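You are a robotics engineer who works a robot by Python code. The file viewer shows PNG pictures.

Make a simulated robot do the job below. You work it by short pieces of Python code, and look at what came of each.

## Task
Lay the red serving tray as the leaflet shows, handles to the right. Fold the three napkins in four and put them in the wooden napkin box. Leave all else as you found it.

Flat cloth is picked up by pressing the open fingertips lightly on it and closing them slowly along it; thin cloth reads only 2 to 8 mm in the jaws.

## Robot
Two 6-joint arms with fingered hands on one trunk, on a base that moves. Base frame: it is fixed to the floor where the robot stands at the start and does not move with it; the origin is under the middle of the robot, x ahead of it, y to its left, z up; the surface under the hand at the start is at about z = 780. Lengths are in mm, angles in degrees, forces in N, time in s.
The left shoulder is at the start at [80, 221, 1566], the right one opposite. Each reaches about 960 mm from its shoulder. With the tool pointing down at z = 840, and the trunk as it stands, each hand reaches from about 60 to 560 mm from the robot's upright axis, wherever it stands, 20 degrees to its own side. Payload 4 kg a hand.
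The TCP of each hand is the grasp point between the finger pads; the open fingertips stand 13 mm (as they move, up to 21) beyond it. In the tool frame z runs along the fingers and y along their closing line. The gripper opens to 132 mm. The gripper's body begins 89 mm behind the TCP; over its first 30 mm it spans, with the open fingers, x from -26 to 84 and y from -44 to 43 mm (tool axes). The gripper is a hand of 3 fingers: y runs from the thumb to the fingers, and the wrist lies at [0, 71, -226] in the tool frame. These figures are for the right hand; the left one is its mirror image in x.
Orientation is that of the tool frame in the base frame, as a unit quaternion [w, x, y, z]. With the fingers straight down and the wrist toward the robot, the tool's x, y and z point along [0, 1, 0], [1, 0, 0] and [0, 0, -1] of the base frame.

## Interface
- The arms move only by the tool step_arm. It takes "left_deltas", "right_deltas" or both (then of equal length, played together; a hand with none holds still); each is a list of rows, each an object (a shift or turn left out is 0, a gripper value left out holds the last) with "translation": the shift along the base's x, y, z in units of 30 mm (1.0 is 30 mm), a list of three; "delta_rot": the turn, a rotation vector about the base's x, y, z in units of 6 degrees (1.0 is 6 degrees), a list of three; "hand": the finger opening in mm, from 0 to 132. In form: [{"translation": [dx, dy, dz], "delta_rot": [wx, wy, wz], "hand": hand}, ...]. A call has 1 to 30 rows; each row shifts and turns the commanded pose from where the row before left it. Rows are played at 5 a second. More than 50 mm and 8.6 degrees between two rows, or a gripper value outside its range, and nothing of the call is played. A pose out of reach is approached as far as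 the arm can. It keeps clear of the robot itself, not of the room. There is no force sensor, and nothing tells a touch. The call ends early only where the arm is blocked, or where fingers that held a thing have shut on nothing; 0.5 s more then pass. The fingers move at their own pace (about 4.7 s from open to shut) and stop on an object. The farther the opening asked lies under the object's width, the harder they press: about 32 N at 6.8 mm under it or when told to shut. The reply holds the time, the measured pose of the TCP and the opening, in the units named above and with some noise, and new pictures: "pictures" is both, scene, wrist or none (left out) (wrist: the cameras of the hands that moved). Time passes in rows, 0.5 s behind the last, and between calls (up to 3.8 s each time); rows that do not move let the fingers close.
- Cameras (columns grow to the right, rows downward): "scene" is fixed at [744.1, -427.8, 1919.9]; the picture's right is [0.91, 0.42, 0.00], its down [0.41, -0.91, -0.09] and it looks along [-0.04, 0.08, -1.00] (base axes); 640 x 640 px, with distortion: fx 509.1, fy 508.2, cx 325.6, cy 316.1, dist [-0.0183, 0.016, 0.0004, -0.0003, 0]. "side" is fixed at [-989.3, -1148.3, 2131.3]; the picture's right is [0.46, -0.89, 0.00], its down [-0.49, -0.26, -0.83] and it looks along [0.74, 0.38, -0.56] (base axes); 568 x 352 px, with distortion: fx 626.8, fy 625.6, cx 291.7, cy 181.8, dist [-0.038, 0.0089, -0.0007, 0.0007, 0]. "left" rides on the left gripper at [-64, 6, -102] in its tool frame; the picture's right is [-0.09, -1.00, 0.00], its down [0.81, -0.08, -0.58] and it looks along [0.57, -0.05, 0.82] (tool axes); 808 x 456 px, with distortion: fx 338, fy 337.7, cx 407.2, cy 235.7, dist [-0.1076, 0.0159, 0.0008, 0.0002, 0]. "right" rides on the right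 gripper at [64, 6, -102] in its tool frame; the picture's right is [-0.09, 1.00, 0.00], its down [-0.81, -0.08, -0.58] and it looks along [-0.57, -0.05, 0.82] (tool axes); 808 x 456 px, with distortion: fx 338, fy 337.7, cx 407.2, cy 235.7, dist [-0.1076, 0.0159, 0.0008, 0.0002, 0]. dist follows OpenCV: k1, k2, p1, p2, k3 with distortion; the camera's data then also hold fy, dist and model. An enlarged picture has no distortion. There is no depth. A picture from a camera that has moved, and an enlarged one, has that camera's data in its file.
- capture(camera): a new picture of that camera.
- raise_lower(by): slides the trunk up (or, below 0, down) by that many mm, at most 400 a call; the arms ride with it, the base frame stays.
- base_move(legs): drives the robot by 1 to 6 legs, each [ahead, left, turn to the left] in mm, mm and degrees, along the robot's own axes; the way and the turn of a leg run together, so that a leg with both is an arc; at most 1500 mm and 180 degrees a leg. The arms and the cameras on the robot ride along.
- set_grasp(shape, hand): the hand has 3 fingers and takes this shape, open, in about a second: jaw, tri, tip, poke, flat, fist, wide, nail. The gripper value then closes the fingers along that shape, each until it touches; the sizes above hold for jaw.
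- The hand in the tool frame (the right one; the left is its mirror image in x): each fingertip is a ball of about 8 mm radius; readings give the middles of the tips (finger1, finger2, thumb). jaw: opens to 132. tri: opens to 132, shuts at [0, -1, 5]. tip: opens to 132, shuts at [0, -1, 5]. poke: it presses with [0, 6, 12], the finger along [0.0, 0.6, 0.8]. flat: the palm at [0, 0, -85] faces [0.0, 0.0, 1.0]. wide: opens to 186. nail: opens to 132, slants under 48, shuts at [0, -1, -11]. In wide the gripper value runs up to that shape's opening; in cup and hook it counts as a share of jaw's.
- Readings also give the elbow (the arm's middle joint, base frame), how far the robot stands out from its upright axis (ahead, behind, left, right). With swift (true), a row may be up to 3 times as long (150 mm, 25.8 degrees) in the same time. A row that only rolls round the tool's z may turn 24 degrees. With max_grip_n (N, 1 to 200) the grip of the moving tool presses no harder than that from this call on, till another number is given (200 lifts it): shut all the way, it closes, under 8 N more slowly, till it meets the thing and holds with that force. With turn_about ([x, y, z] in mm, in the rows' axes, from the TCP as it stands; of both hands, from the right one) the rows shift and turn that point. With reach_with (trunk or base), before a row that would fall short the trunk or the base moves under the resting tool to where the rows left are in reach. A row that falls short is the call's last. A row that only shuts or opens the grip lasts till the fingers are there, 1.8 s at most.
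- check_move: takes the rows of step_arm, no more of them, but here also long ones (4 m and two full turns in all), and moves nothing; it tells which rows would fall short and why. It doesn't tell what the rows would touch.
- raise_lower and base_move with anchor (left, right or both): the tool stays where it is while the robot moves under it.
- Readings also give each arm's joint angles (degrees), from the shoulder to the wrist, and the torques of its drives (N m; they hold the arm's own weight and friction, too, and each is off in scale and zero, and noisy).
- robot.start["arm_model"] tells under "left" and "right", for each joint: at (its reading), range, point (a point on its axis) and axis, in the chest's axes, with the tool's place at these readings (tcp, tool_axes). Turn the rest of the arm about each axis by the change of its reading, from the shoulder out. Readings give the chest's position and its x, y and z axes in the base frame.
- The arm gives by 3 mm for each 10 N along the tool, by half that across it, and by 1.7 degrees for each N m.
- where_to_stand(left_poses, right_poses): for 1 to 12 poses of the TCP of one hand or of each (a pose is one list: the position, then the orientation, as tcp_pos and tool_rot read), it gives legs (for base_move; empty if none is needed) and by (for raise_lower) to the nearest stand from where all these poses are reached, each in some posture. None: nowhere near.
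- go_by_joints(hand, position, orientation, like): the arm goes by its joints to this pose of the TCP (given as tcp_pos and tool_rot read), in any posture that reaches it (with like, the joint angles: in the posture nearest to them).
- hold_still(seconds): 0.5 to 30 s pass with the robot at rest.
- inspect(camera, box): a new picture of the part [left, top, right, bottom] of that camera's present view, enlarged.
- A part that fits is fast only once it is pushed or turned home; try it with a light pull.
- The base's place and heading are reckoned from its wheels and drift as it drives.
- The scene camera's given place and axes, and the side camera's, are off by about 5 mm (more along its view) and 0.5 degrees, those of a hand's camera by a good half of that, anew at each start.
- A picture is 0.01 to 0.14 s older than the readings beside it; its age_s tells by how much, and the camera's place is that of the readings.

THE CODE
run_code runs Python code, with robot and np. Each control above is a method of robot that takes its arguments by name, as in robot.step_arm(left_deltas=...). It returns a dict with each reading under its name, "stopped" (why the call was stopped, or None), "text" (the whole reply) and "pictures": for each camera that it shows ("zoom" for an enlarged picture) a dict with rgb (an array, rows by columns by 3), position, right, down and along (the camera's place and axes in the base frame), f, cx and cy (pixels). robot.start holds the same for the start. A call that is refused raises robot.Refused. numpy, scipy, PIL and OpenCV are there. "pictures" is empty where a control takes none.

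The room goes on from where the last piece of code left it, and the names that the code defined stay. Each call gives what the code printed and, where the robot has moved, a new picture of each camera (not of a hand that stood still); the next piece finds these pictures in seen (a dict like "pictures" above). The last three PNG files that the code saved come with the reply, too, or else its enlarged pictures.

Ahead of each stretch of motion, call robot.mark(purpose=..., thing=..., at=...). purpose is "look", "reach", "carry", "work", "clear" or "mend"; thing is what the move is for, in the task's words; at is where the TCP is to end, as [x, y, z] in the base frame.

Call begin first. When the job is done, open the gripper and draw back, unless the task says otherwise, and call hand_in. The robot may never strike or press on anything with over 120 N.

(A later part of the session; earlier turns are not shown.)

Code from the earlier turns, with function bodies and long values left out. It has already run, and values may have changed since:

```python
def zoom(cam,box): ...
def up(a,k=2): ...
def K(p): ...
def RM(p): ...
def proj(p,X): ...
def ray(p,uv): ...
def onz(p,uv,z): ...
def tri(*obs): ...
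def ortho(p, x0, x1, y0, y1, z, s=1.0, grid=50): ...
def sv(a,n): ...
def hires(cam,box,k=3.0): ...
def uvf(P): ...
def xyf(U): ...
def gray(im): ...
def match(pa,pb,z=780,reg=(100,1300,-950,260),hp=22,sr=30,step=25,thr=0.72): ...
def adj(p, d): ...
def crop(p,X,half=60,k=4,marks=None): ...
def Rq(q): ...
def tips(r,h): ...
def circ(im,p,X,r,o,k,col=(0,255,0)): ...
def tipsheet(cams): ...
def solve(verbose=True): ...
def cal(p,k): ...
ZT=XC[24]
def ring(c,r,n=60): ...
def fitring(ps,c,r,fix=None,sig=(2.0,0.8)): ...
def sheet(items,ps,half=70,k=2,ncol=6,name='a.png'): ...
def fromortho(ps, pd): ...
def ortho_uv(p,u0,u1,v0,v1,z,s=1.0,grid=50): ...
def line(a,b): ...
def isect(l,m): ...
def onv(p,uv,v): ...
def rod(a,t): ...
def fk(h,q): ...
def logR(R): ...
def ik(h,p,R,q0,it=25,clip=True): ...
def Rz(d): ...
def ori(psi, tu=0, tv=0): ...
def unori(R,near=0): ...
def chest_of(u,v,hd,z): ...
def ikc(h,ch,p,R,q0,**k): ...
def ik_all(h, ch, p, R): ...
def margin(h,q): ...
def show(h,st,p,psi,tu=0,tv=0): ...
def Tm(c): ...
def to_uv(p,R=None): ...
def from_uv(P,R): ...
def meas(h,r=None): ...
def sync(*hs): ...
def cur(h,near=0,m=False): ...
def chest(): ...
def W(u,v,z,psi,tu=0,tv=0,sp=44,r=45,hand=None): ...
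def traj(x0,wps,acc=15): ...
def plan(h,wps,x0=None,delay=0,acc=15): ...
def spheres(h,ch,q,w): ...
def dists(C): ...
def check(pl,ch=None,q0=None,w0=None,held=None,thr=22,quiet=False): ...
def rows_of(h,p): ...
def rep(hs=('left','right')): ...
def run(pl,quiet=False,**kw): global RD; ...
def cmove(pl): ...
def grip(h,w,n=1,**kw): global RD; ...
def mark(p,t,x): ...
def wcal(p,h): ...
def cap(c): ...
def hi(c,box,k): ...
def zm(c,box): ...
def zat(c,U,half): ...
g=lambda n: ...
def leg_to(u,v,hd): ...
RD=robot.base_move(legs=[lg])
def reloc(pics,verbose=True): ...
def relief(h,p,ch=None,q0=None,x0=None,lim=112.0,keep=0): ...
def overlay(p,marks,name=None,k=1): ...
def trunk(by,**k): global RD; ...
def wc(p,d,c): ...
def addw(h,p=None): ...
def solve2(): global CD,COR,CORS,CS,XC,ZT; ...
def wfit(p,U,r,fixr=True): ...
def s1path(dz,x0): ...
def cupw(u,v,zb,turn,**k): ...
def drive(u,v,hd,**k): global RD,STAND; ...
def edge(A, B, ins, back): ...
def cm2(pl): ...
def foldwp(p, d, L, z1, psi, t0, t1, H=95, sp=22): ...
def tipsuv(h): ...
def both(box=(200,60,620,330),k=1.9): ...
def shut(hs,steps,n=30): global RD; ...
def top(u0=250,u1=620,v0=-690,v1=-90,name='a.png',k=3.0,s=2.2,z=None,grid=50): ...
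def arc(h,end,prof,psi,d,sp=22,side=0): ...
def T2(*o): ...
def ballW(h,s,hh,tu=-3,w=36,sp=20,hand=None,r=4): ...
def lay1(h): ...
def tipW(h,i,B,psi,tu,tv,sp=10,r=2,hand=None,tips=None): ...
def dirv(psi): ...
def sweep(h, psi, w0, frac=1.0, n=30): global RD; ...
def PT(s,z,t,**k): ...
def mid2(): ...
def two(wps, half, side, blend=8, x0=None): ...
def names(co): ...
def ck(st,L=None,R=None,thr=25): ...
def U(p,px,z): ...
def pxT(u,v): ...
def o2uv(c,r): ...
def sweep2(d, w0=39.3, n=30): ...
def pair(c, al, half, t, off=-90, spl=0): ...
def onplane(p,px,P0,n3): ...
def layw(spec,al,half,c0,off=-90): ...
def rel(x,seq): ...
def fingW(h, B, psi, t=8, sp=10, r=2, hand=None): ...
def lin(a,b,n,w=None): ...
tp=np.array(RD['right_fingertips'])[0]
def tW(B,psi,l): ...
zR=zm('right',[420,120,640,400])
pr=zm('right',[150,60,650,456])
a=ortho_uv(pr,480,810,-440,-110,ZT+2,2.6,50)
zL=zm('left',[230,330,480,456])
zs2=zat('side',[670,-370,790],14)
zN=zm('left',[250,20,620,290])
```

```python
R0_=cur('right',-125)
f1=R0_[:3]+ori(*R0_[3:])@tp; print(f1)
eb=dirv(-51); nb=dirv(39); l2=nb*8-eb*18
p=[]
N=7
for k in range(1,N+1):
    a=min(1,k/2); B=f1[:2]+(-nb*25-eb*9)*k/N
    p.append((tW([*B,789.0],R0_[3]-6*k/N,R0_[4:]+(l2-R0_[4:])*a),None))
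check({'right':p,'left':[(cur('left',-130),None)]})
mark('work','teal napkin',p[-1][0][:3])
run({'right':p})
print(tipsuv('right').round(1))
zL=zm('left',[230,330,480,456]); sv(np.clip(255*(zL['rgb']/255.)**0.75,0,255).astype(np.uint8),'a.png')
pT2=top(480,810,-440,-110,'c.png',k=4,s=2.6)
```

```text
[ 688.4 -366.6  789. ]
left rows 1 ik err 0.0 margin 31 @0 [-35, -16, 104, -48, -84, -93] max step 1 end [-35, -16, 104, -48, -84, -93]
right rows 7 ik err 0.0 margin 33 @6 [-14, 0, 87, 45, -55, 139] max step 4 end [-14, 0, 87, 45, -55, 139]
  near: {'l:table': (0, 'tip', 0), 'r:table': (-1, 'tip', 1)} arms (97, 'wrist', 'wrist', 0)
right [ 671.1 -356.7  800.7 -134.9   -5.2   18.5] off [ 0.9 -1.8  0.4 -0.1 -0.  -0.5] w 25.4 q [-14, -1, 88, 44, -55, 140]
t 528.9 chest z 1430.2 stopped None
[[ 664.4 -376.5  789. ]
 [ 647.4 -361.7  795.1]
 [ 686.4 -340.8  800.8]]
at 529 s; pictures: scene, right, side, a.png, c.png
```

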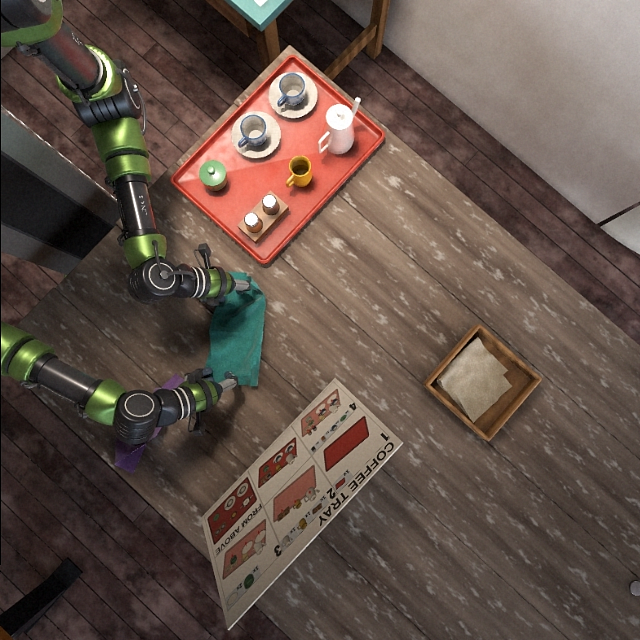

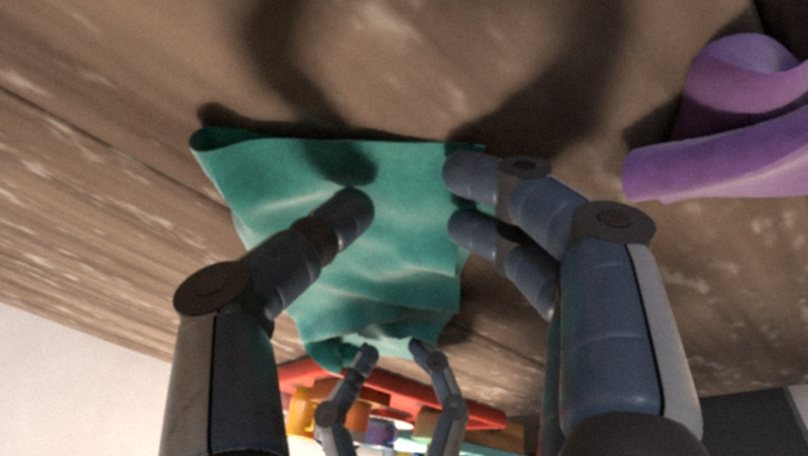

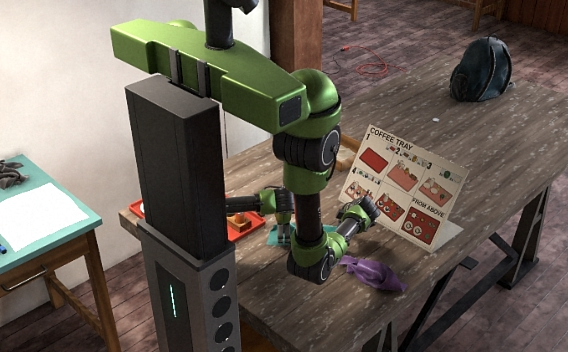

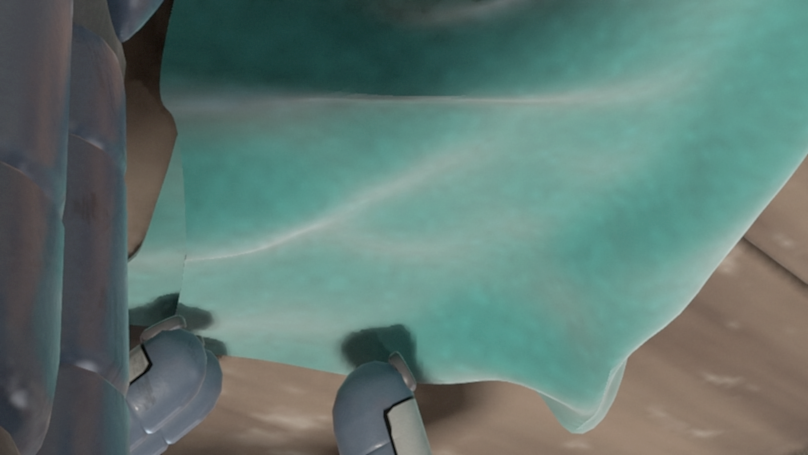

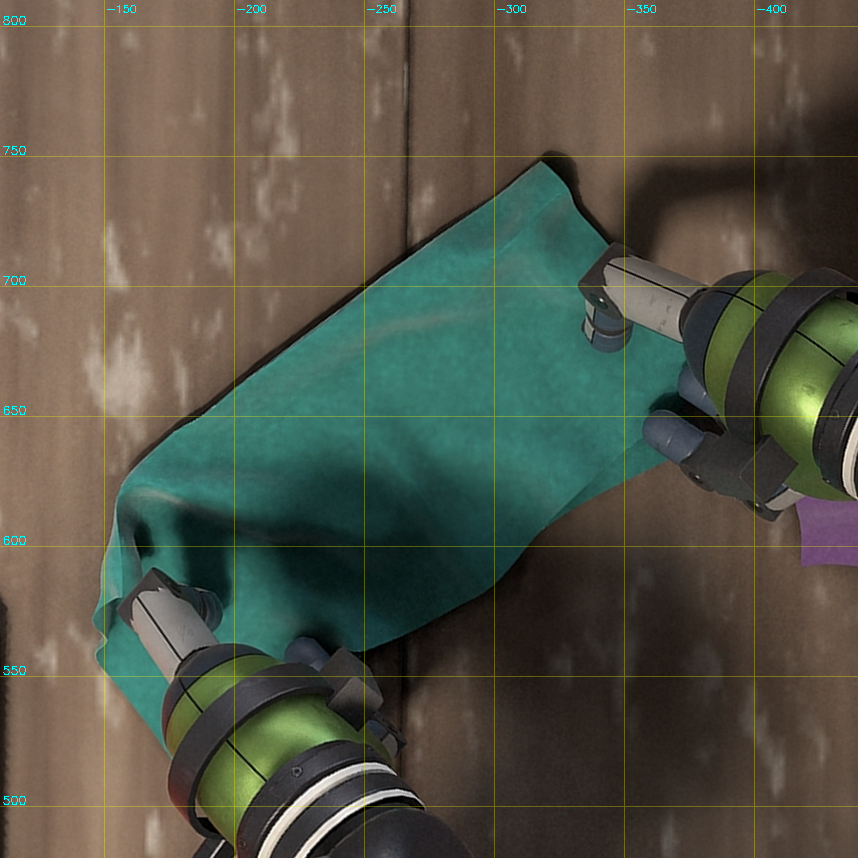

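```python
print([ (k,v) for k,v in RD.items() if 'stands' in k or 'robot' in k])
def midpose(c,al,z=789.6,half=42,side=8.5,d=0,t=0):
    n=dirv(al+90); e=dirv(al)
    return np.r_[np.array(c)+n*half,z,al-180+d,-n*side+e*t],np.r_[np.array(c)-n*half,z,al+180+d,n*side+e*t]
for st in [(222,10,0,1430),(222,25,-15,1430),(222,25,-30,1430),(222,10,0,1360)]:
  for al,d in [(-53,0),(-53,10),(-40,0)]:
    L,R=midpose([622,-258],al,d=d)
    print(st,al,d,'L',show('left',st,L[:3],*L[3:]),'R',show('right',st,R[:3],*R[3:]))
    ck(st,L,R)
```

```text
[('robot x, y, heading', [90.9, -397.4, -16.0]), ('stands out', [550.0, 290.0, 330.0, 310.0])]
(222, 10, 0, 1430) -53 0 L [-49, 23, 58, 14, -42, 172] m0 R [10, -24, 110, -26, -54, -124] m36
left rows 1 ik err 0.0 margin -0 @0 [-49, 23, 58, 14, -42, 172] max step 0 end [-49, 23, 58, 14, -42, 172]
right rows 1 ik err 0.0 margin 37 @0 [10, -24, 110, -26, -54, -124] max step 0 end [10, -24, 110, -26, -54, -124]
  near: {'l:table': (-6, 'tip', 0), 'r:table': (-6, 'tip', 0)} arms (7, 'wrist', 'wrist', 0)
(222, 10, 0, 1430) -53 10 L [-50, 23, 59, 3, -43, -171] m0 R [12, -25, 111, -19, -47, -138] m33
left rows 1 ik err 0.0 margin 1 @0 [-50, 23, 59, 3, -43, -171] max step 0 end [-50, 23, 59, 3, -43, -171]
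right rows 1 ik err 0.0 margin 34 @0 [12, -25, 111, -19, -47, -138] max step 0 end [12, -25, 111, -19, -47, -138]
  near: {'l:table': (-6, 'tip', 0), 'r:table': (-7, 'tip', 0)} arms (7, 'wrist', 'wrist', 0)
(222, 10, 0, 1430) -40 0 L [-51, 20, 63, -1, -42, -166] m6 R [16, -23, 110, -13, -47, -147] m24
left rows 1 ik err 0.0 margin 6 @0 [-51, 20, 63, -1, -42, -166] max step 0 end [-51, 20, 63, -1, -42, -166]
right rows 1 ik err 0.0 margin 25 @0 [16, -23, 110, -13, -47, -147] max step 0 end [16, -23, 110, -13, -47, -147]
  near: {'l:table': (-6, 'tip', 0), 'r:table': (-6, 'tip', 0)} arms (7, 'wrist', 'wrist', 0)
(222, 25, -15, 1430) -53 0 L [-38, 15, 71, 9, -46, 179] m-7 R [-7, -15, 104, -27, -56, -124] m43
left rows 1 ik err 0.0 margin -7 @0 [-38, 15, 71, 9, -46, 179] max step 0 end [-38, 15, 71, 9, -46, 179]
right rows 1 ik err 0.0 margin 43 @0 [-7, -15, 104, -27, -56, -124] max step 0 end [-7, -15, 104, -27, -56, -124]
  near: {'l:table': (-6, 'tip', 0), 'r:table': (-6, 'tip', 0)} arms (7, 'wrist', 'wrist', 0)
(222, 25, -15, 1430) -53 10 L [-39, 15, 71, -1, -46, -165] m6 R [-5, -16, 104, -20, -50, -136] m35
left rows 1 ik err 0.0 margin 7 @0 [-39, 15, 71, -1, -46, -165] max step 0 end [-39, 15, 71, -1, -46, -165]
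right rows 1 ik err 0.0 margin 36 @0 [-5, -16, 104, -20, -50, -136] max step 0 end [-5, -16, 104, -20, -50, -136]
  near: {'l:table': (-6, 'tip', 0), 'r:table': (-7, 'tip', 0)} arms (7, 'wrist', 'wrist', 0)
(222, 25, -15, 1430) -40 0 L [-40, 12, 74, -5, -46, -160] m12 R [-2, -14, 103, -14, -50, -144] m27
left rows 1 ik err 0.0 margin 12 @0 [-40, 12, 74, -5, -46, -160] max step 0 end [-40, 12, 74, -5, -46, -160]
right rows 1 ik err 0.0 margin 28 @0 [-2, -14, 103, -14, -50, -144] max step 0 end [-2, -14, 103, -14, -50, -144]
  near: {'l:table': (-6, 'tip', 0), 'r:table': (-6, 'tip', 0)} arms (7, 'wrist', 'wrist', 0)
(222, 25, -30, 1430) -53 0 L [-25, 5, 84, 7, -48, -178] m-6 R [-23, -6, 95, -27, -58, -123] m49
left rows 1 ik err 0.0 margin -6 @0 [-25, 5, 84, 7, -48, -178] max step 0 end [-25, 5, 84, 7, -48, -178]
right rows 1 ik err 0.0 margin 49 @0 [-23, -6, 95, -27, -58, -123] max step 0 end [-23, -6, 95, -27, -58, -123]
  near: {'l:table': (-6, 'tip', 0), 'r:table': (-6, 'tip', 0)} arms (7, 'wrist', 'wrist', 0)
(222, 25, -30, 1430) -53 10 L [-26, 5, 84, -2, -50, -163] m9 R [-21, -7, 96, -21, -52, -135] m36
left rows 1 ik err 0.0 margin 9 @0 [-26, 5, 84, -2, -50, -163] max step 0 end [-26, 5, 84, -2, -50, -163]
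right rows 1 ik err 0.0 margin 37 @0 [-21, -7, 96, -21, -52, -135] max step 0 end [-21, -7, 96, -21, -52, -135]
  near: {'l:table': (-6, 'tip', 0), 'r:table': (-7, 'tip', 0)} arms (7, 'wrist', 'wrist', 0)
(222, 25, -30, 1430) -40 0 L [-27, 3, 86, -6, -49, -157] m14 R [-19, -5, 95, -16, -51, -142] m29
left rows 1 ik err 0.0 margin 15 @0 [-27, 3, 86, -6, -49, -157] max step 0 end [-27, 3, 86, -6, -49, -157]
right rows 1 ik err 0.0 margin 30 @0 [-19, -5, 95, -16, -51, -142] max step 0 end [-19, -5, 95, -16, -51, -142]
  near: {'l:table': (-6, 'tip', 0), 'r:table': (-6, 'tip', 0)} arms (7, 'wrist', 'wrist', 0)
(222, 10, 0, 1360) -53 0 L [-49, 21, 73, 11, -55, 176] m-3 R [10, -25, 122, -23, -64, -130] m24
left rows 1 ik err 0.0 margin -4 @0 [-49, 21, 73, 11, -55, 176] max step 0 end [-49, 21, 73, 11, -55, 176]
right rows 1 ik err 0.0 margin 25 @0 [10, -25, 122, -23, -64, -130] max step 0 end [10, -25, 122, -23, -64, -130]
  near: {'l:table': (-6, 'tip', 0), 'r:table': (-6, 'tip', 0)} arms (7, 'wrist', 'wrist', 0)
(222, 10, 0, 1360) -53 10 L [-50, 21, 73, 2, -55, -170] m1 R [12, -26, 123, -17, -58, -142] m24
left rows 1 ik err 0.0 margin 2 @0 [-50, 21, 73, 2, -55, -170] max step 0 end [-50, 21, 73, 2, -55, -170]
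right rows 1 ik err 0.0 margin 24 @0 [12, -26, 123, -17, -58, -142] max step 0 end [12, -26, 123, -17, -58, -142]
  near: {'l:table': (-6, 'tip', 0), 'r:table': (-7, 'tip', 0)} arms (7, 'wrist', 'wrist', 0)
(222, 10, 0, 1360) -40 0 L [-51, 19, 77, -1, -55, -166] m6 R [16, -24, 122, -11, -59, -150] m21
left rows 1 ik err 0.0 margin 6 @0 [-51, 19, 77, -1, -55, -166] max step 0 end [-51, 19, 77, -1, -55, -166]
right rows 1 ik err 0.0 margin 22 @0 [16, -24, 122, -11, -59, -150] max step 0 end [16, -24, 122, -11, -59, -150]
  near: {'l:table': (-6, 'tip', 0), 'r:table': (-6, 'tip', 0)} arms (7, 'wrist', 'wrist', 0)
at 529 s; pictures: none, as the robot has not moved
```

```python
R0_=cur('right',-125); L0=cur('left',-130)
tpR=np.array(RD['right_fingertips'])[:2].mean(0); tpL=np.array(RD['left_fingertips'])[:2].mean(0)
PL_=L0[:3]+ori(*L0[3:])@tpL; print(PL_)
Q0=np.array([707.8,-311.4]); 
def fx(tp_,B,psi,t=8): l=-dirv(psi)*t; return np.r_[np.array(B,float)-ori(psi,*l)@tp_,psi,l]
up=R0_.copy(); up[2]+=16
pR_=plan('right',[W(*up,sp=8,r=6),W(*fx(tpR,[*Q0,808],-138),sp=16,r=10),W(*fx(tpR,[*Q0,789.0],-138),sp=6,r=1)],x0=R0_)
pR_+= [pR_[-1]]
n0=len(pR_); pL_=[(L0,None)]*n0
N=11
for k in range(1,N+1):
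    s=k/N; s=s*s*(3-2*s)*0.5+s*0.5; th=np.radians(16*s); Rm=np.array([[np.cos(th),-np.sin(th)],[np.sin(th),np.cos(th)]])
    Q=PL_[:2]+Rm@(Q0-PL_[:2])*(1+0.02*s)
    pR_.append((fx(tpR,[*Q,789.0],-138+16*s),None)); pL_.append((fx(tpL,PL_,L0[3]+11*s),None))
pl={'left':pL_,'right':pR_}; check(pl); print(pR_[-1][0].round(1),len(pR_))
mark('work','teal napkin',pR_[-1][0][:3])
run(pl)
print(tipsuv('right').round(1))
both(box=(160,40,660,376),k=1.6)
pT2=top(480,810,-440,-110,'c.png',k=4,s=2.6)
```

```text
[ 551.  -218.6  788.7]
left rows 24 ik err 0.0 margin 22 @23 [-35, -14, 102, -48, -93, -86] max step 1 end [-35, -14, 102, -48, -93, -86]
right rows 24 ik err 0.0 margin 12 @9 [-28, 7, 83, 15, -43, 160] max step 5 end [-29, 15, 70, 31, -45, 137]
  near: {'l:table': (0, 'tip', 23), 'r:table': (0, 'tip', 14)} arms (8, 'wrist', 'fore', 23)
[ 741.2 -248.8  797.4 -122.     4.2    6.8] 24
left [ 560.8 -201.   797.7 -119.8    4.1    6.8] off [-0.1  0.1  0.2 -0.1  0.2 -0.2] w 26.7 q [-35, -15, 103, -48, -93, -85]
right [ 741.  -249.8  797.3 -122.2    4.1    6.5] off [-0.2 -1.  -0.1 -0.2 -0.1 -0.3] w 26.0 q [-30, 15, 71, 29, -45, 139]
t 534.3 chest z 1430.1 stopped None
[[ 740.  -273.1  789.9]
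 [ 720.6 -260.5  788.9]
 [ 752.9 -231.1  796.7]]
at 534 s; pictures: scene, right, left, side, a.png, c.png
```

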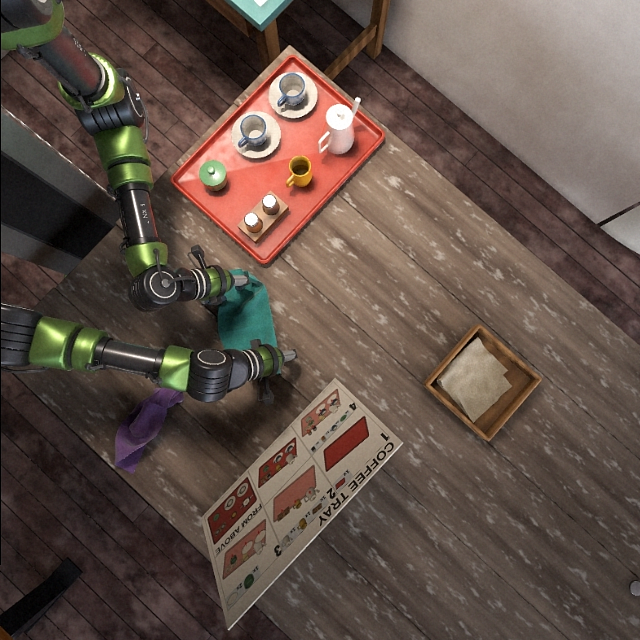

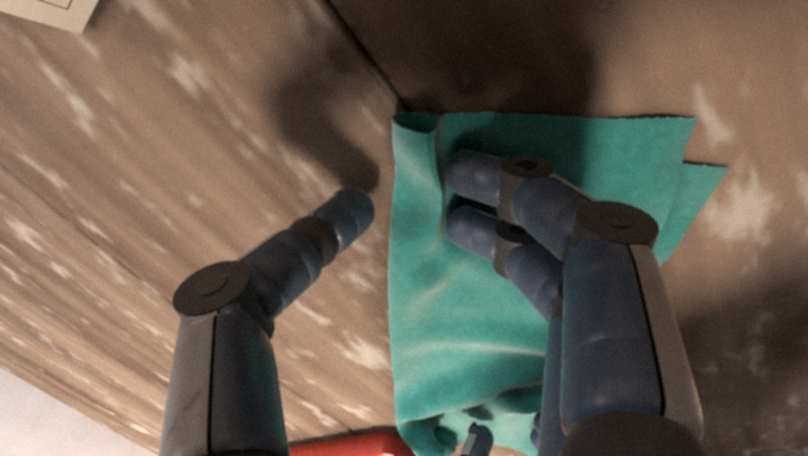

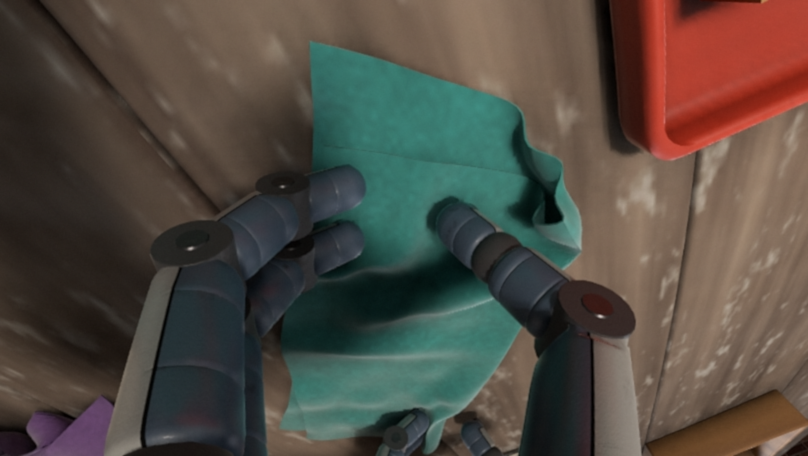

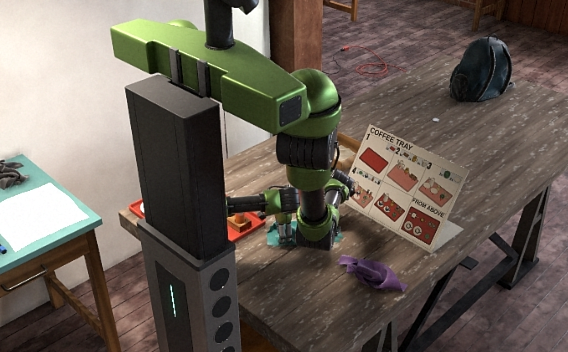

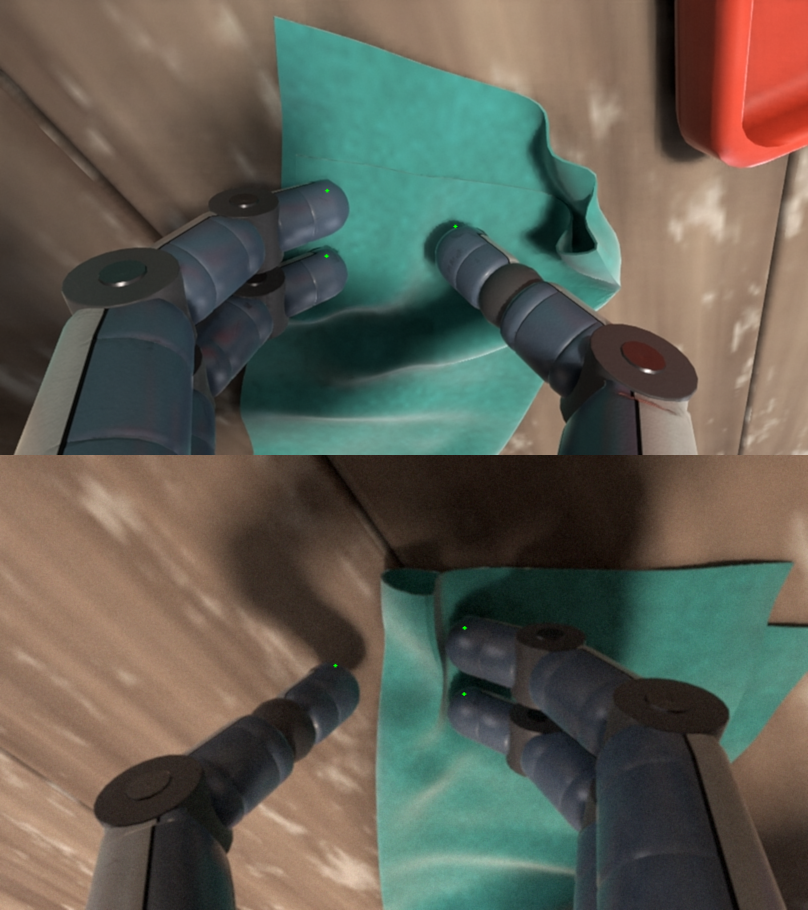

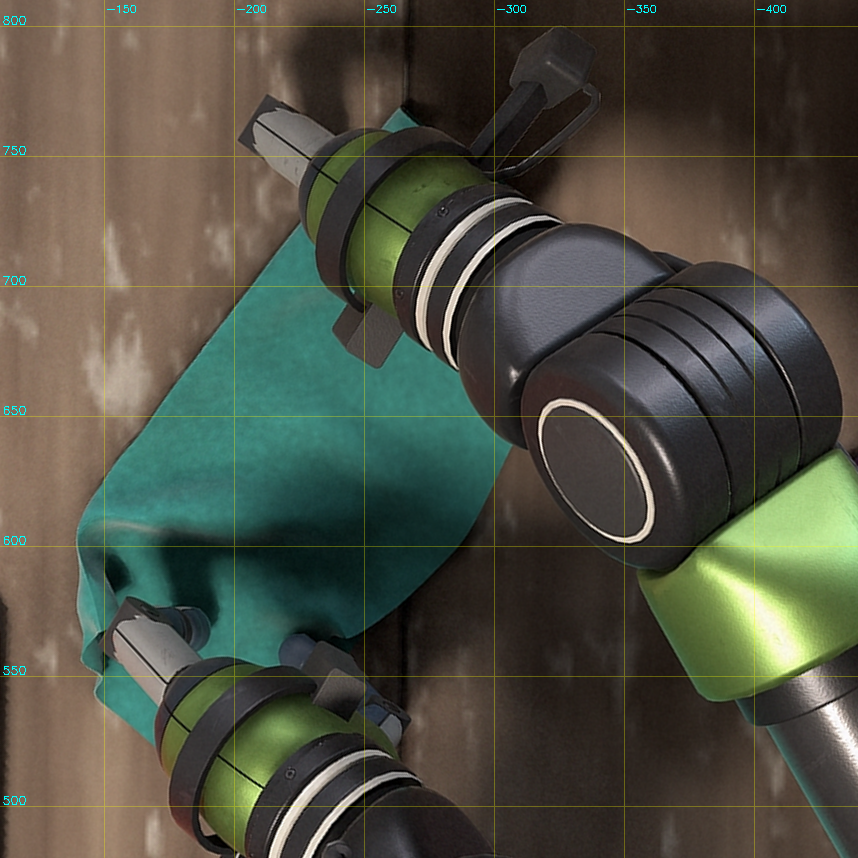

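```python
import io,contextlib,re
def ckq(st,L,R):
    ch=chest_of(*st); pl={}; q0={}
    for h,x in (('left',L),('right',R)):
        s=ik_all(h,ch,np.array(x[:3],float),ori(*x[3:]))
        if not len(s): return h+' unreach'
        q0[h]=s[0]; pl[h]=[(np.array(x,float),None)]
    b=io.StringIO()
    with contextlib.redirect_stdout(b): check(pl,ch=ch,q0=q0,thr=15)
    t=b.getvalue(); 
    return 'L%s m%d R%s m%d %s'%(np.round(q0['left']).astype(int).tolist(),margin('left',q0['left']),np.round(q0['right']).astype(int).tolist(),margin('right',q0['right']),t[t.index('near:')+5:].strip())
D=(203,-348.6,0)
def lean(psi,t): return dirv(psi)*t
print('pinch')
for z in (1430,1480,1520):
    print(z,ckq((*D,z),np.r_[640,-497,812,-165,lean(-165,30)],np.r_[655,-625,790,-77,0,0]))
for al in (-50,-60,-70):
  for H in ([560,-480],[610,-500]):
    H=np.array(H,float); n=dirv(al+90)
    for nm,s,z,t,cz in [('hang',0,1030,0,1530),('mid',110,890,10,1480),('end',0,803,-22,1430)]:
        l,r=pair(np.r_[H+n*s,z],al,102,t); print(al,H,nm,ckq((*D,cz),l,r))
```

```text
pinch
1430 L[-41, 27, 57, -8, -79, -122] m36 R[18, 4, 84, 36, -108, 65] m6 {'l:table': (8, 'tip', 0), 'r:table': (-4, 'tip', 0)} arms (30, 'fing', 'fing', 0)
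1480 L[-41, 31, 42, -9, -68, -121] m25 R[18, 6, 74, 34, -101, 59] m13 {'l:table': (8, 'tip', 0), 'r:table': (-4, 'tip', 0)} arms (30, 'fing', 'fing', 0)
1520 left unreach
-50 [ 560. -480.] hang L[-64, -1, 115, -44, -116, -96] m-1 R[7, -12, 125, 28, -84, 137] m22 {} arms (32, 'wrist', 'fore', 0)
-50 [ 560. -480.] mid L[-39, -4, 104, -29, -93, -104] m21 R[-9, 4, 95, 16, -73, 147] m24 {} arms (55, 'wrist', 'fore', 0)
-50 [ 560. -480.] end L[-75, 2, 83, -58, -109, -72] m5 R[21, -20, 103, 62, -61, 98] m44 {'l:table': (0, 'tip', 0), 'r:table': (0, 'tip', 0)} arms (-19, 'wrist', 'fore', 0)
-50 [ 610. -500.] hang L[-59, 5, 108, -43, -112, -99] m2 R[9, -4, 117, 29, -85, 136] m29 {} arms (29, 'wrist', 'fore', 0)
-50 [ 610. -500.] mid L[-37, 4, 95, -29, -91, -106] m23 R[-5, 11, 85, 18, -72, 143] m28 {} arms (48, 'wrist', 'fore', 0)
-50 [ 610. -500.] end L[-69, 7, 76, -59, -104, -75] m11 R[21, -12, 96, 61, -62, 99] m50 {'l:table': (0, 'tip', 0), 'r:table': (0, 'tip', 0)} arms (-20, 'wrist', 'fore', 0)
-60 [ 560. -480.] hang L[-61, -4, 117, -43, -109, -105] m6 R[8, -15, 128, 24, -80, 145] m19 {} arms (49, 'wrist', 'fore', 0)
-60 [ 560. -480.] mid L[-37, -1, 101, -27, -87, -114] m27 R[-6, 3, 96, 13, -72, 155] m17 {} arms (60, 'wrist', 'wrist', 0)
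-60 [ 560. -480.] end L[-74, -3, 88, -60, -100, -79] m14 R[21, -24, 106, 61, -52, 102] m41 {'l:table': (0, 'tip', 0), 'r:table': (0, 'tip', 0)} arms (12, 'wrist', 'fore', 0)
-60 [ 610. -500.] hang L[-56, 3, 110, -41, -105, -108] m10 R[10, -7, 120, 25, -82, 143] m26 {} arms (45, 'wrist', 'fore', 0)
-60 [ 610. -500.] mid L[-35, 6, 92, -27, -85, -116] m29 R[-2, 10, 87, 14, -71, 151] m21 {} arms (60, 'wrist', 'wrist', 0)
-60 [ 610. -500.] end L[-68, 2, 82, -61, -94, -81] m20 R[21, -16, 100, 59, -53, 104] m46 {'l:table': (0, 'tip', 0), 'r:table': (0, 'tip', 0)} arms (10, 'wrist', 'fore', 0)
-70 [ 560. -480.] hang L[-58, -5, 119, -40, -101, -114] m14 R[7, -19, 130, 18, -76, 154] m16 {} arms (60, 'wrist', 'wrist', 0)
-70 [ 560. -480.] mid L[-36, 2, 97, -25, -82, -124] m32 R[-3, 1, 98, 9, -71, 162] m9 {} arms (60, 'wrist', 'wrist', 0)
-70 [ 560. -480.] end L[-72, -8, 92, -62, -89, -85] m25 R[19, -29, 109, 59, -41, 108] m37 {'l:table': (0, 'tip', 0), 'r:table': (0, 'tip', 0)} arms (40, 'wrist', 'fore', 0)
-70 [ 610. -500.] hang L[-53, 2, 111, -38, -97, -117] m17 R[10, -10, 123, 19, -78, 152] m19 {} arms (60, 'wrist', 'wrist', 0)
-70 [ 610. -500.] mid L[-34, 10, 88, -24, -80, -125] m35 R[0, 9, 89, 11, -70, 159] m13 {} arms (60, 'wrist', 'wrist', 0)
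-70 [ 610. -500.] end L[-65, -2, 87, -62, -83, -88] m31 R[20, -21, 104, 56, -43, 111] m43 {'l:table': (0, 'tip', 0), 'r:table': (0, 'tip', 0)} arms (38, 'wrist', 'fore', 0)
at 534 s; pictures: none, as the robot has not moved
```

```python
def boxpose(u,z,t,al=0,v=15):
    return midpose([u,v],al,z=z,half=42.5,side=10,t=t)
for G_ in [(222,10,0),(222,-60,0),(222,-100,0),(228,-60,-8),(228,-30,-10)]:
    print('=====',G_)
    for cz in (1380,):
        print(' purple',ckq((*G_,cz),*midpose([595,-440],-52,d=4)))
        print(' teal  ',ckq((*G_,1430),*midpose([640,-240],-37)))
    print(' boxfar',ckq((*G_,1222),*boxpose(1158,897,38)))
    print(' boxend',ckq((*G_,1222),*boxpose(1073,833,22)))
```

```text
===== (222, 10, 0)
 purple left unreach
 teal   L[-48, 19, 64, -1, -43, -165] m7 R[12, -21, 108, -13, -48, -146] m25 {'l:table': (-6, 'tip', 0), 'r:table': (-6, 'tip', 0)} arms (7, 'wrist', 'wrist', 0)
 boxfar L[-12, 57, 36, -26, -16, -144] m19 R[-13, 57, 34, -29, -15, -141] m18 {} arms (6, 'wrist', 'wrist', 0)
 boxend L[-13, 46, 55, -8, -38, -160] m11 R[-13, 46, 54, -9, -38, -159] m12 {'l:bN': (-4, 'fing', 0), 'r:bN': (-4, 'fing', 0)} arms (13, 'wrist', 'wrist', 0)
===== (222, -60, 0)
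 purple L[-59, 37, 43, 0, -41, -166] m6 R[40, -21, 117, 1, -54, -169] m3 {'l:table': (-6, 'tip', 0), 'r:table': (-7, 'tip', 0)} arms (7, 'wrist', 'wrist', 0)
 teal   L[-42, 10, 77, 4, -46, -173] m-1 R[-5, -21, 108, -25, -54, -126] m38 {'l:table': (-6, 'tip', 0), 'r:table': (-6, 'tip', 0)} arms (7, 'wrist', 'wrist', 0)
 boxfar right unreach
 boxend L[-6, 43, 59, 1, -40, -170] m1 R[-19, 51, 45, -19, -35, -148] m24 {'l:bN': (-4, 'fing', 0), 'r:bN': (-4, 'fing', 0)} arms (13, 'wrist', 'wrist', 0)
===== (222, -100, 0)
 purple L[-57, 29, 57, 1, -46, -169] m3 R[31, -25, 119, -6, -53, -159] m13 {'l:table': (-6, 'tip', 0), 'r:table': (-7, 'tip', 0)} arms (7, 'wrist', 'wrist', 0)
 teal   L[-38, 6, 82, 8, -48, -178] m-6 R[-15, -20, 108, -30, -59, -116] m39 {'l:table': (-6, 'tip', 0), 'r:table': (-6, 'tip', 0)} arms (7, 'wrist', 'wrist', 0)
 boxfar right unreach
 boxend L[-3, 42, 60, 6, -41, -176] m-3 R[-22, 55, 36, -26, -32, -139] m20 {'l:bN': (-4, 'fing', 0), 'r:bN': (-4, 'fing', 0)} arms (13, 'wrist', 'wrist', 0)
===== (228, -60, -8)
 purple L[-53, 30, 56, -3, -46, -163] m9 R[26, -19, 115, -3, -55, -163] m9 {'l:table': (-6, 'tip', 0), 'r:table': (-7, 'tip', 0)} arms (7, 'wrist', 'wrist', 0)
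 teal   L[-37, 5, 84, 2, -48, -170] m1 R[-15, -18, 106, -26, -55, -125] m41 {'l:table': (-6, 'tip', 0), 'r:table': (-6, 'tip', 0)} arms (7, 'wrist', 'wrist', 0)
 boxfar right unreach
 boxend L[3, 36, 72, 2, -45, -171] m0 R[-27, 62, 24, -25, -25, -140] m7 {'l:bN': (-4, 'fing', 0), 'r:bN': (-4, 'fing', 0)} arms (13, 'wrist', 'wrist', 0)
===== (228, -30, -10)
 purple L[-53, 35, 48, -5, -43, -160] m12 R[28, -15, 112, 0, -55, -167] m4 {'l:table': (-6, 'tip', 0), 'r:table': (-7, 'tip', 0)} arms (7, 'wrist', 'wrist', 0)
 teal   L[-38, 7, 81, -1, -47, -166] m6 R[-10, -17, 105, -22, -53, -132] m40 {'l:table': (-6, 'tip', 0), 'r:table': (-6, 'tip', 0)} arms (7, 'wrist', 'wrist', 0)
 boxfar right unreach
 boxend L[2, 35, 73, -1, -46, -168] m4 R[-27, 73, -1, -40, -13, -125] m-17 {'l:bN': (-4, 'fing', 0), 'r:bN': (-4, 'fing', 0)} arms (13, 'wrist', 'wrist', 0)
at 534 s; pictures: none, as the robot has not moved
```

```python
for cz in (1470,1490):
    print('==',cz)
    print('pinch',ckq((*D,cz),np.r_[635,-501,818,-152,lean(-152,38)],np.r_[658,-627,790,-77,0,0]))
    print('hover',ckq((*D,cz),np.r_[645,-494,860,-152,lean(-152,34)],np.r_[658,-627,835,-77,4,0]))
    al=-54; H=np.array([560,-485.]); n=dirv(al+90)
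    for nm,s,z,t,sp_ in [('hang',0,1030,0,0),('hang',0,1030,0,10),('hang',0,1030,8,10),('mid',115,900,10,0),('mid',70,870,0,0),('end',0,803,-12,0),('end',0,803,-18,0)]:
        l,r=pair(np.r_[H+n*s,z],al,102,t); l[4:]+=dirv(al)*sp_; r[4:]+=dirv(al)*sp_*0.5; print(nm,s,z,t,ckq((*D,cz),l,r))
```

```text
== 1470
pinch L[-38, 31, 44, -2, -74, -113] m27 R[18, 6, 75, 34, -103, 60] m12 {'l:table': (11, 'tip', 0), 'r:table': (-4, 'tip', 0)} arms (28, 'fing', 'fing', 0)
hover L[-39, 27, 58, -5, -83, -113] m32 R[19, 3, 87, 36, -107, 62] m8 {} arms (29, 'fing', 'fing', 0)
hang 0 1030 0 L[-63, 2, 122, -47, -121, -107] m-5 R[8, -9, 133, 27, -93, 145] m13 {} arms (47, 'wrist', 'fore', 0)
hang 0 1030 0 L[-64, -4, 128, -46, -114, -99] m0 R[5, -11, 135, 22, -89, 143] m12 {} arms (66, 'wrist', 'fore', 0)
hang 0 1030 8 L[-59, -4, 129, -36, -114, -100] m1 R[1, -7, 132, 16, -97, 147] m14 {} arms (74, 'wrist', 'fore', 0)
mid 115 900 10 L[-38, -2, 105, -29, -94, -110] m21 R[-7, 4, 98, 15, -76, 151] m21 {} arms (60, 'wrist', 'wrist', 0)
mid 70 870 0 L[-52, -5, 101, -40, -94, -96] m21 R[0, -7, 103, 25, -65, 140] m32 {} arms (46, 'wrist', 'fore', 0)
end 0 803 -12 L[-70, -1, 83, -50, -98, -73] m17 R[16, -18, 98, 49, -54, 108] m48 {'l:table': (3, 'tip', 0), 'r:table': (4, 'tip', 0)} arms (10, 'wrist', 'fore', 0)
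end 0 803 -18 L[-73, 1, 79, -54, -100, -71] m14 R[19, -19, 97, 59, -55, 98] m46 {'l:table': (1, 'tip', 0), 'r:table': (2, 'tip', 0)} arms (1, 'wrist', 'fore', 0)
== 1490
pinch L[-38, 33, 35, -2, -68, -113] m19 R[18, 7, 71, 34, -100, 58] m15 {'l:table': (12, 'tip', 0), 'r:table': (-4, 'tip', 0)} arms (28, 'fing', 'fing', 0)
hover L[-39, 28, 53, -6, -79, -113] m36 R[19, 3, 84, 36, -104, 60] m10 {} arms (29, 'fing', 'fing', 0)
hang 0 1030 0 L[-63, 1, 120, -46, -118, -104] m-3 R[8, -10, 131, 27, -90, 143] m16 {} arms (43, 'wrist', 'fore', 0)
hang 0 1030 0 L[-64, -5, 125, -45, -111, -96] m3 R[5, -13, 133, 22, -86, 142] m14 {} arms (63, 'wrist', 'fore', 0)
hang 0 1030 8 L[-59, -6, 127, -35, -111, -98] m4 R[1, -8, 130, 15, -93, 146] m17 {} arms (71, 'wrist', 'fore', 0)
mid 115 900 10 L[-38, -3, 102, -29, -91, -108] m24 R[-7, 4, 94, 15, -73, 150] m22 {} arms (60, 'wrist', 'wrist', 0)
mid 70 870 0 L[-52, -5, 98, -40, -91, -94] m23 R[0, -7, 100, 26, -62, 138] m33 {} arms (45, 'wrist', 'fore', 0)
end 0 803 -12 L[-70, 0, 78, -49, -95, -71] m19 R[16, -17, 94, 51, -52, 105] m49 {'l:table': (3, 'tip', 0), 'r:table': (4, 'tip', 0)} arms (12, 'wrist', 'fore', 0)
end 0 803 -18 L[-73, 2, 74, -54, -98, -67] m16 R[19, -18, 93, 61, -53, 95] m48 {'l:table': (1, 'tip', 0), 'r:table': (2, 'tip', 0)} arms (4, 'wrist', 'fore', 0)
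at 534 s; pictures: none, as the robot has not moved
```

```python
mark('clear','teal napkin',[741,-250,857])
trunk(60)
L0=cur('left',-120); R0_=cur('right',-122)
pR_=plan('right',[W(705,-400,880,-108,4,4,sp=28),W(668,-590,872,-84,4,0,sp=24,r=25),W(659,-627,835,-77,3,0,sp=10,r=2,hand=18)],x0=R0_)
pL_=plan('left',[W(590,-300,875,-132,-6,0,sp=18,hand=32),W(650,-455,875,-148,*lean(-150,28),sp=18,r=25),W(652,-491,852,-152,*lean(-152,36),sp=9,r=2,hand=32)],x0=L0,delay=2)
pl={'left':pL_,'right':pR_}; check(pl,thr=40); print(len(pL_),len(pR_))
```

```text
left [ 561.6 -200.1  856.3 -119.7    4.     6.8] off [0. 0. 0. 0. 0. 0.] w 26.4 q [-35, -14, 103, -48, -93, -86]
right [ 741.4 -249.7  855.7 -122.2    4.     6.5] off [0. 0. 0. 0. 0. 0.] w 25.7 q [-30, 15, 71, 30, -45, 139]
t 535.7 chest z 1489.1 stopped None
left rows 24 ik err 0.0 margin 20 @7 [-38, -3, 97, -38, -95, -97] max step 4 end [-37, 32, 45, -4, -75, -114]
right rows 21 ik err 0.0 margin 10 @20 [19, 5, 82, 35, -105, 61] max step 5 end [19, 5, 82, 35, -105, 61]
  near: {'r:table': (39, 'tip', 20)} arms (13, 'wrist', 'fore', 0)
24 21
at 536 s; pictures: scene, right, left, side
```

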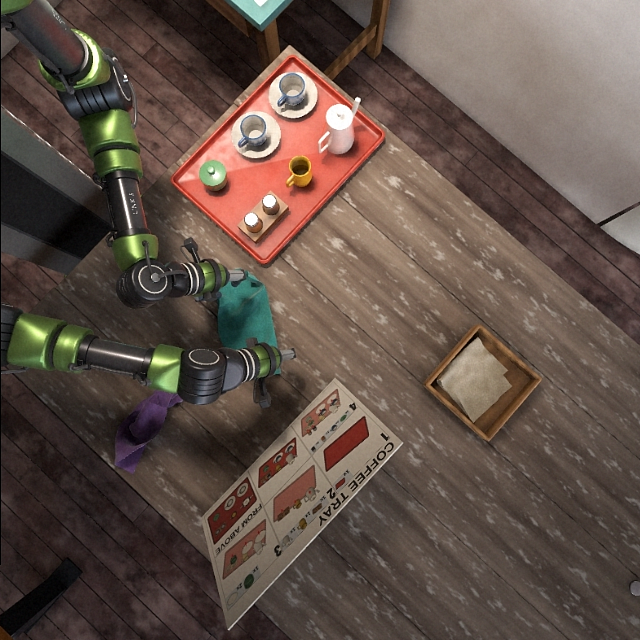

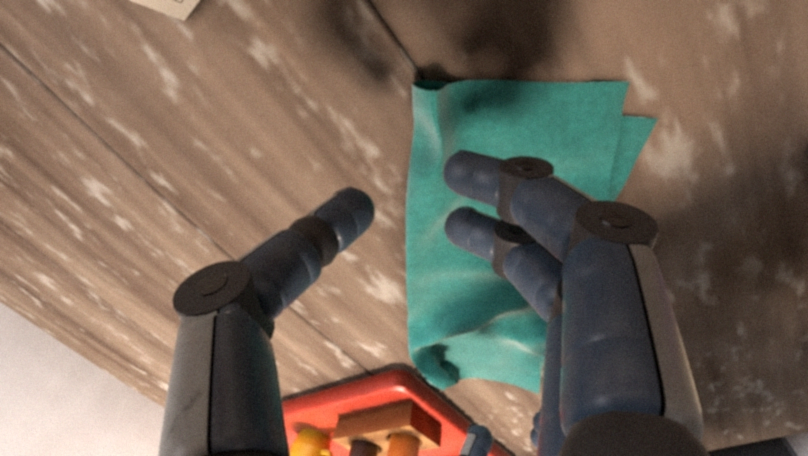

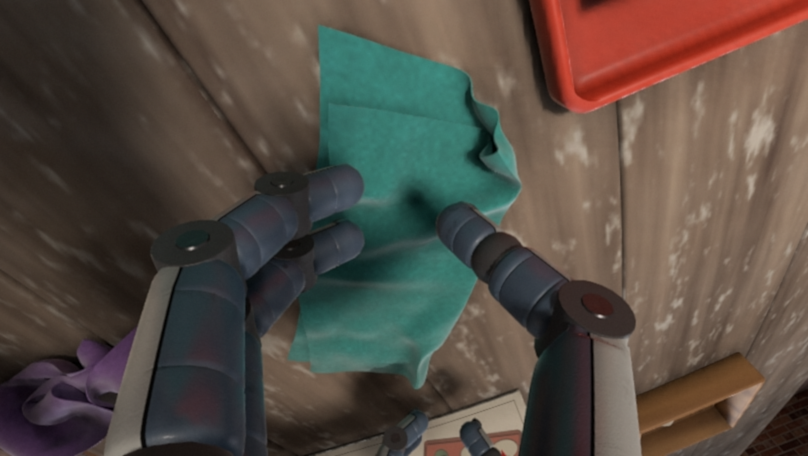

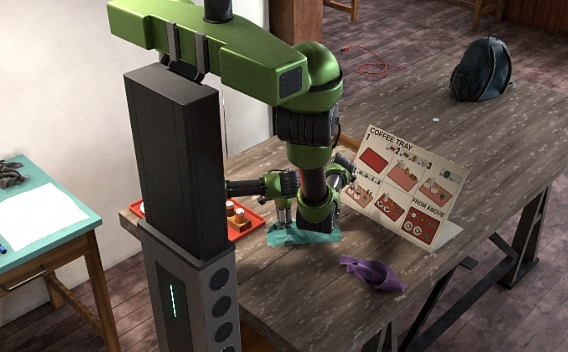

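```python
mark('reach','purple napkin',[659,-627,835])
run(pl)
both(box=(200,40,620,380),k=1.9)
pT3=top(450,810,-440,-100,'b.png',k=4,s=2.4)
```

```text
left [ 651.2 -491.4  852.1 -151.6  -31.7  -16.7] off [-0.8 -0.4  0.1  0.4  0.1  0.2] w 31.3 q [-37, 30, 48, -4, -77, -114]
right [ 658.6 -627.6  835.8  -77.1    2.7    0.4] off [-0.4 -0.6  0.8 -0.1 -0.3  0.4] w 17.1 q [19, 4, 83, 36, -105, 62]
t 541.5 chest z 1489.1 stopped None
at 541 s; pictures: scene, right, left, side, a.png, b.png
```

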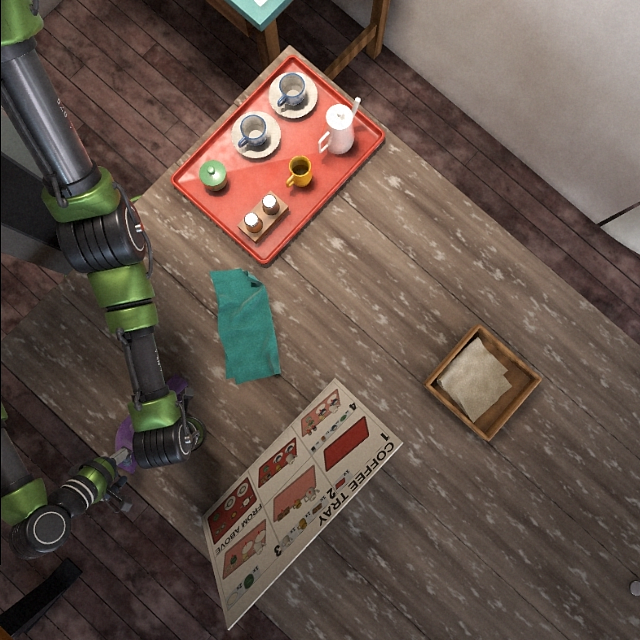

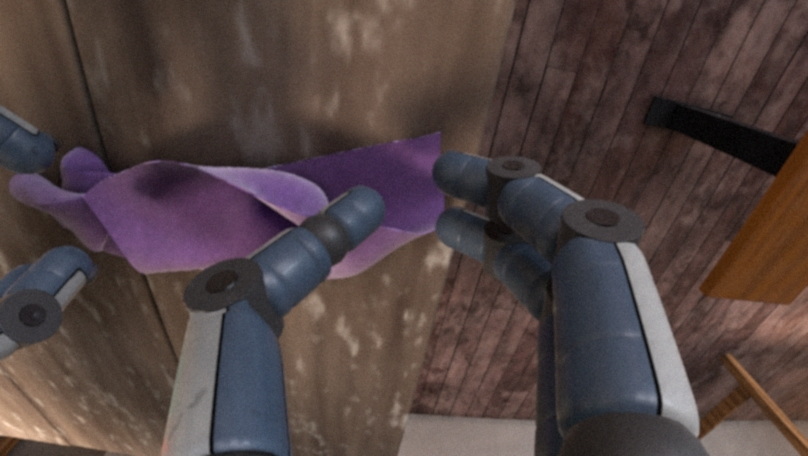

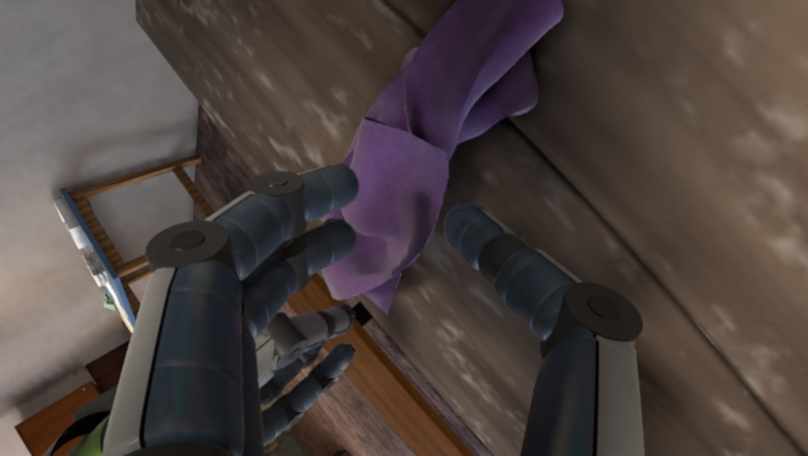

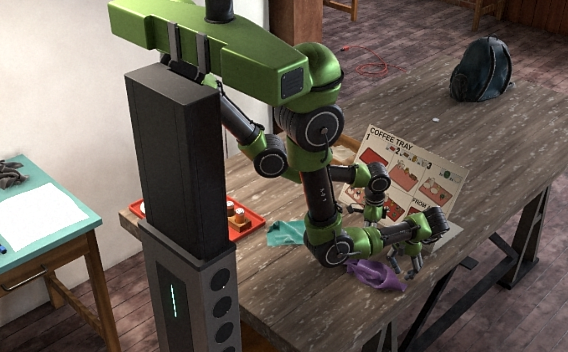

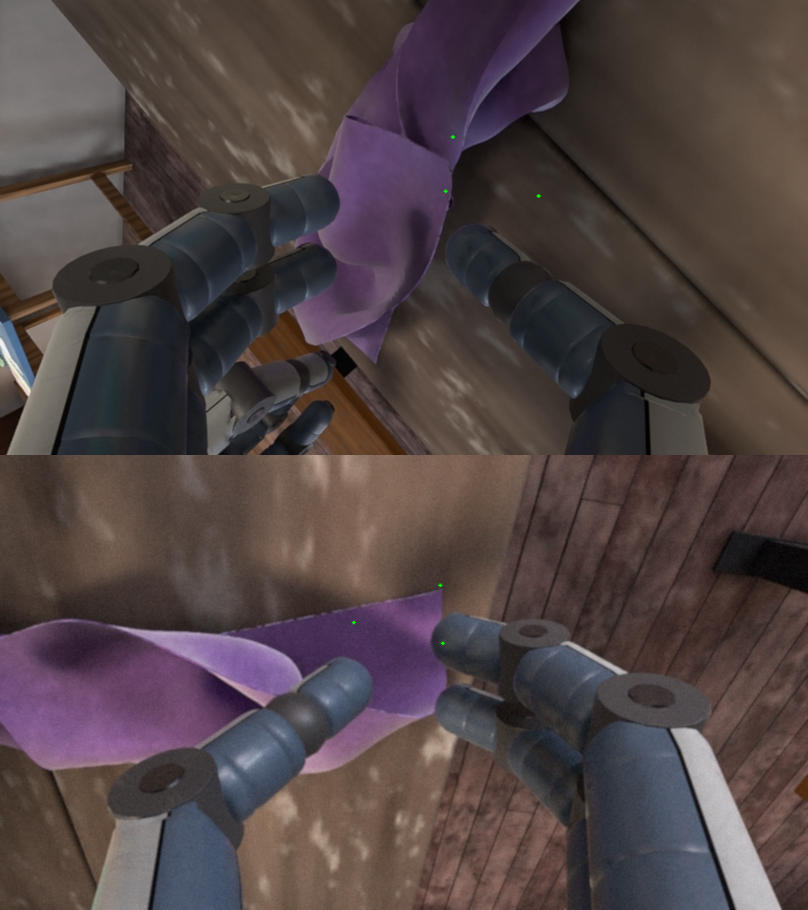

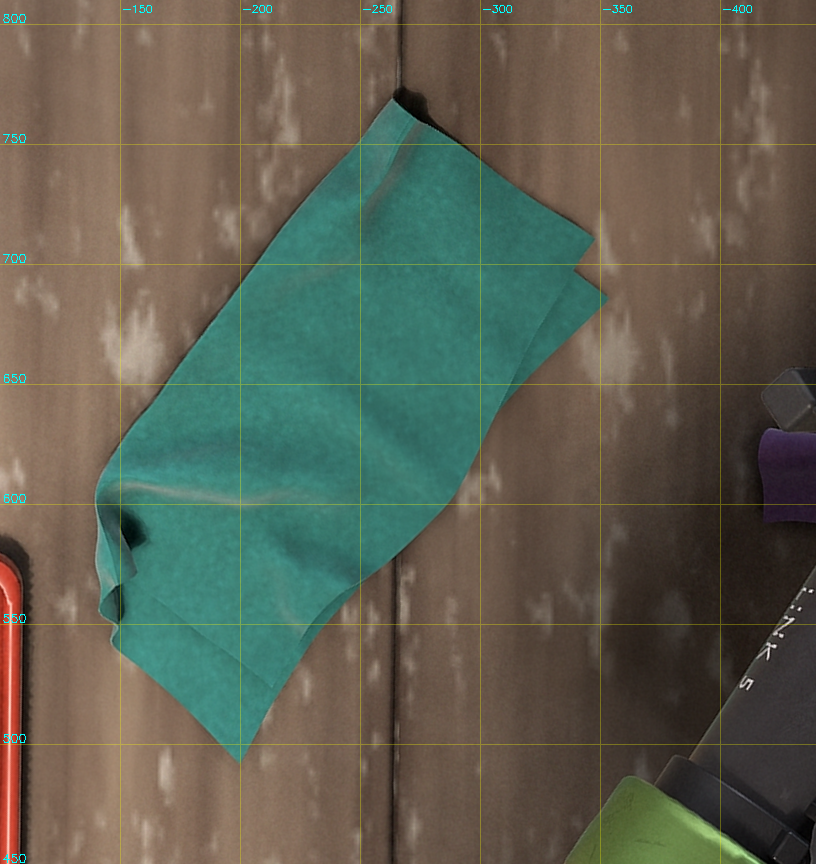

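```python
zL=zm('left',[300,90,520,320]); zR=zm('right',[0,100,480,300])
sv(np.clip(255*(zL['rgb']/255.)**0.7,0,255).astype(np.uint8),'a.png'); sv(zR['rgb'],'b.png')
zs=zat('side',[630,-560,800],30); sv(np.clip(255*(zs['rgb']/255.)**0.8,0,255).astype(np.uint8),'c.png')
```

```text
at 541 s; pictures: a.png, b.png, c.png
```

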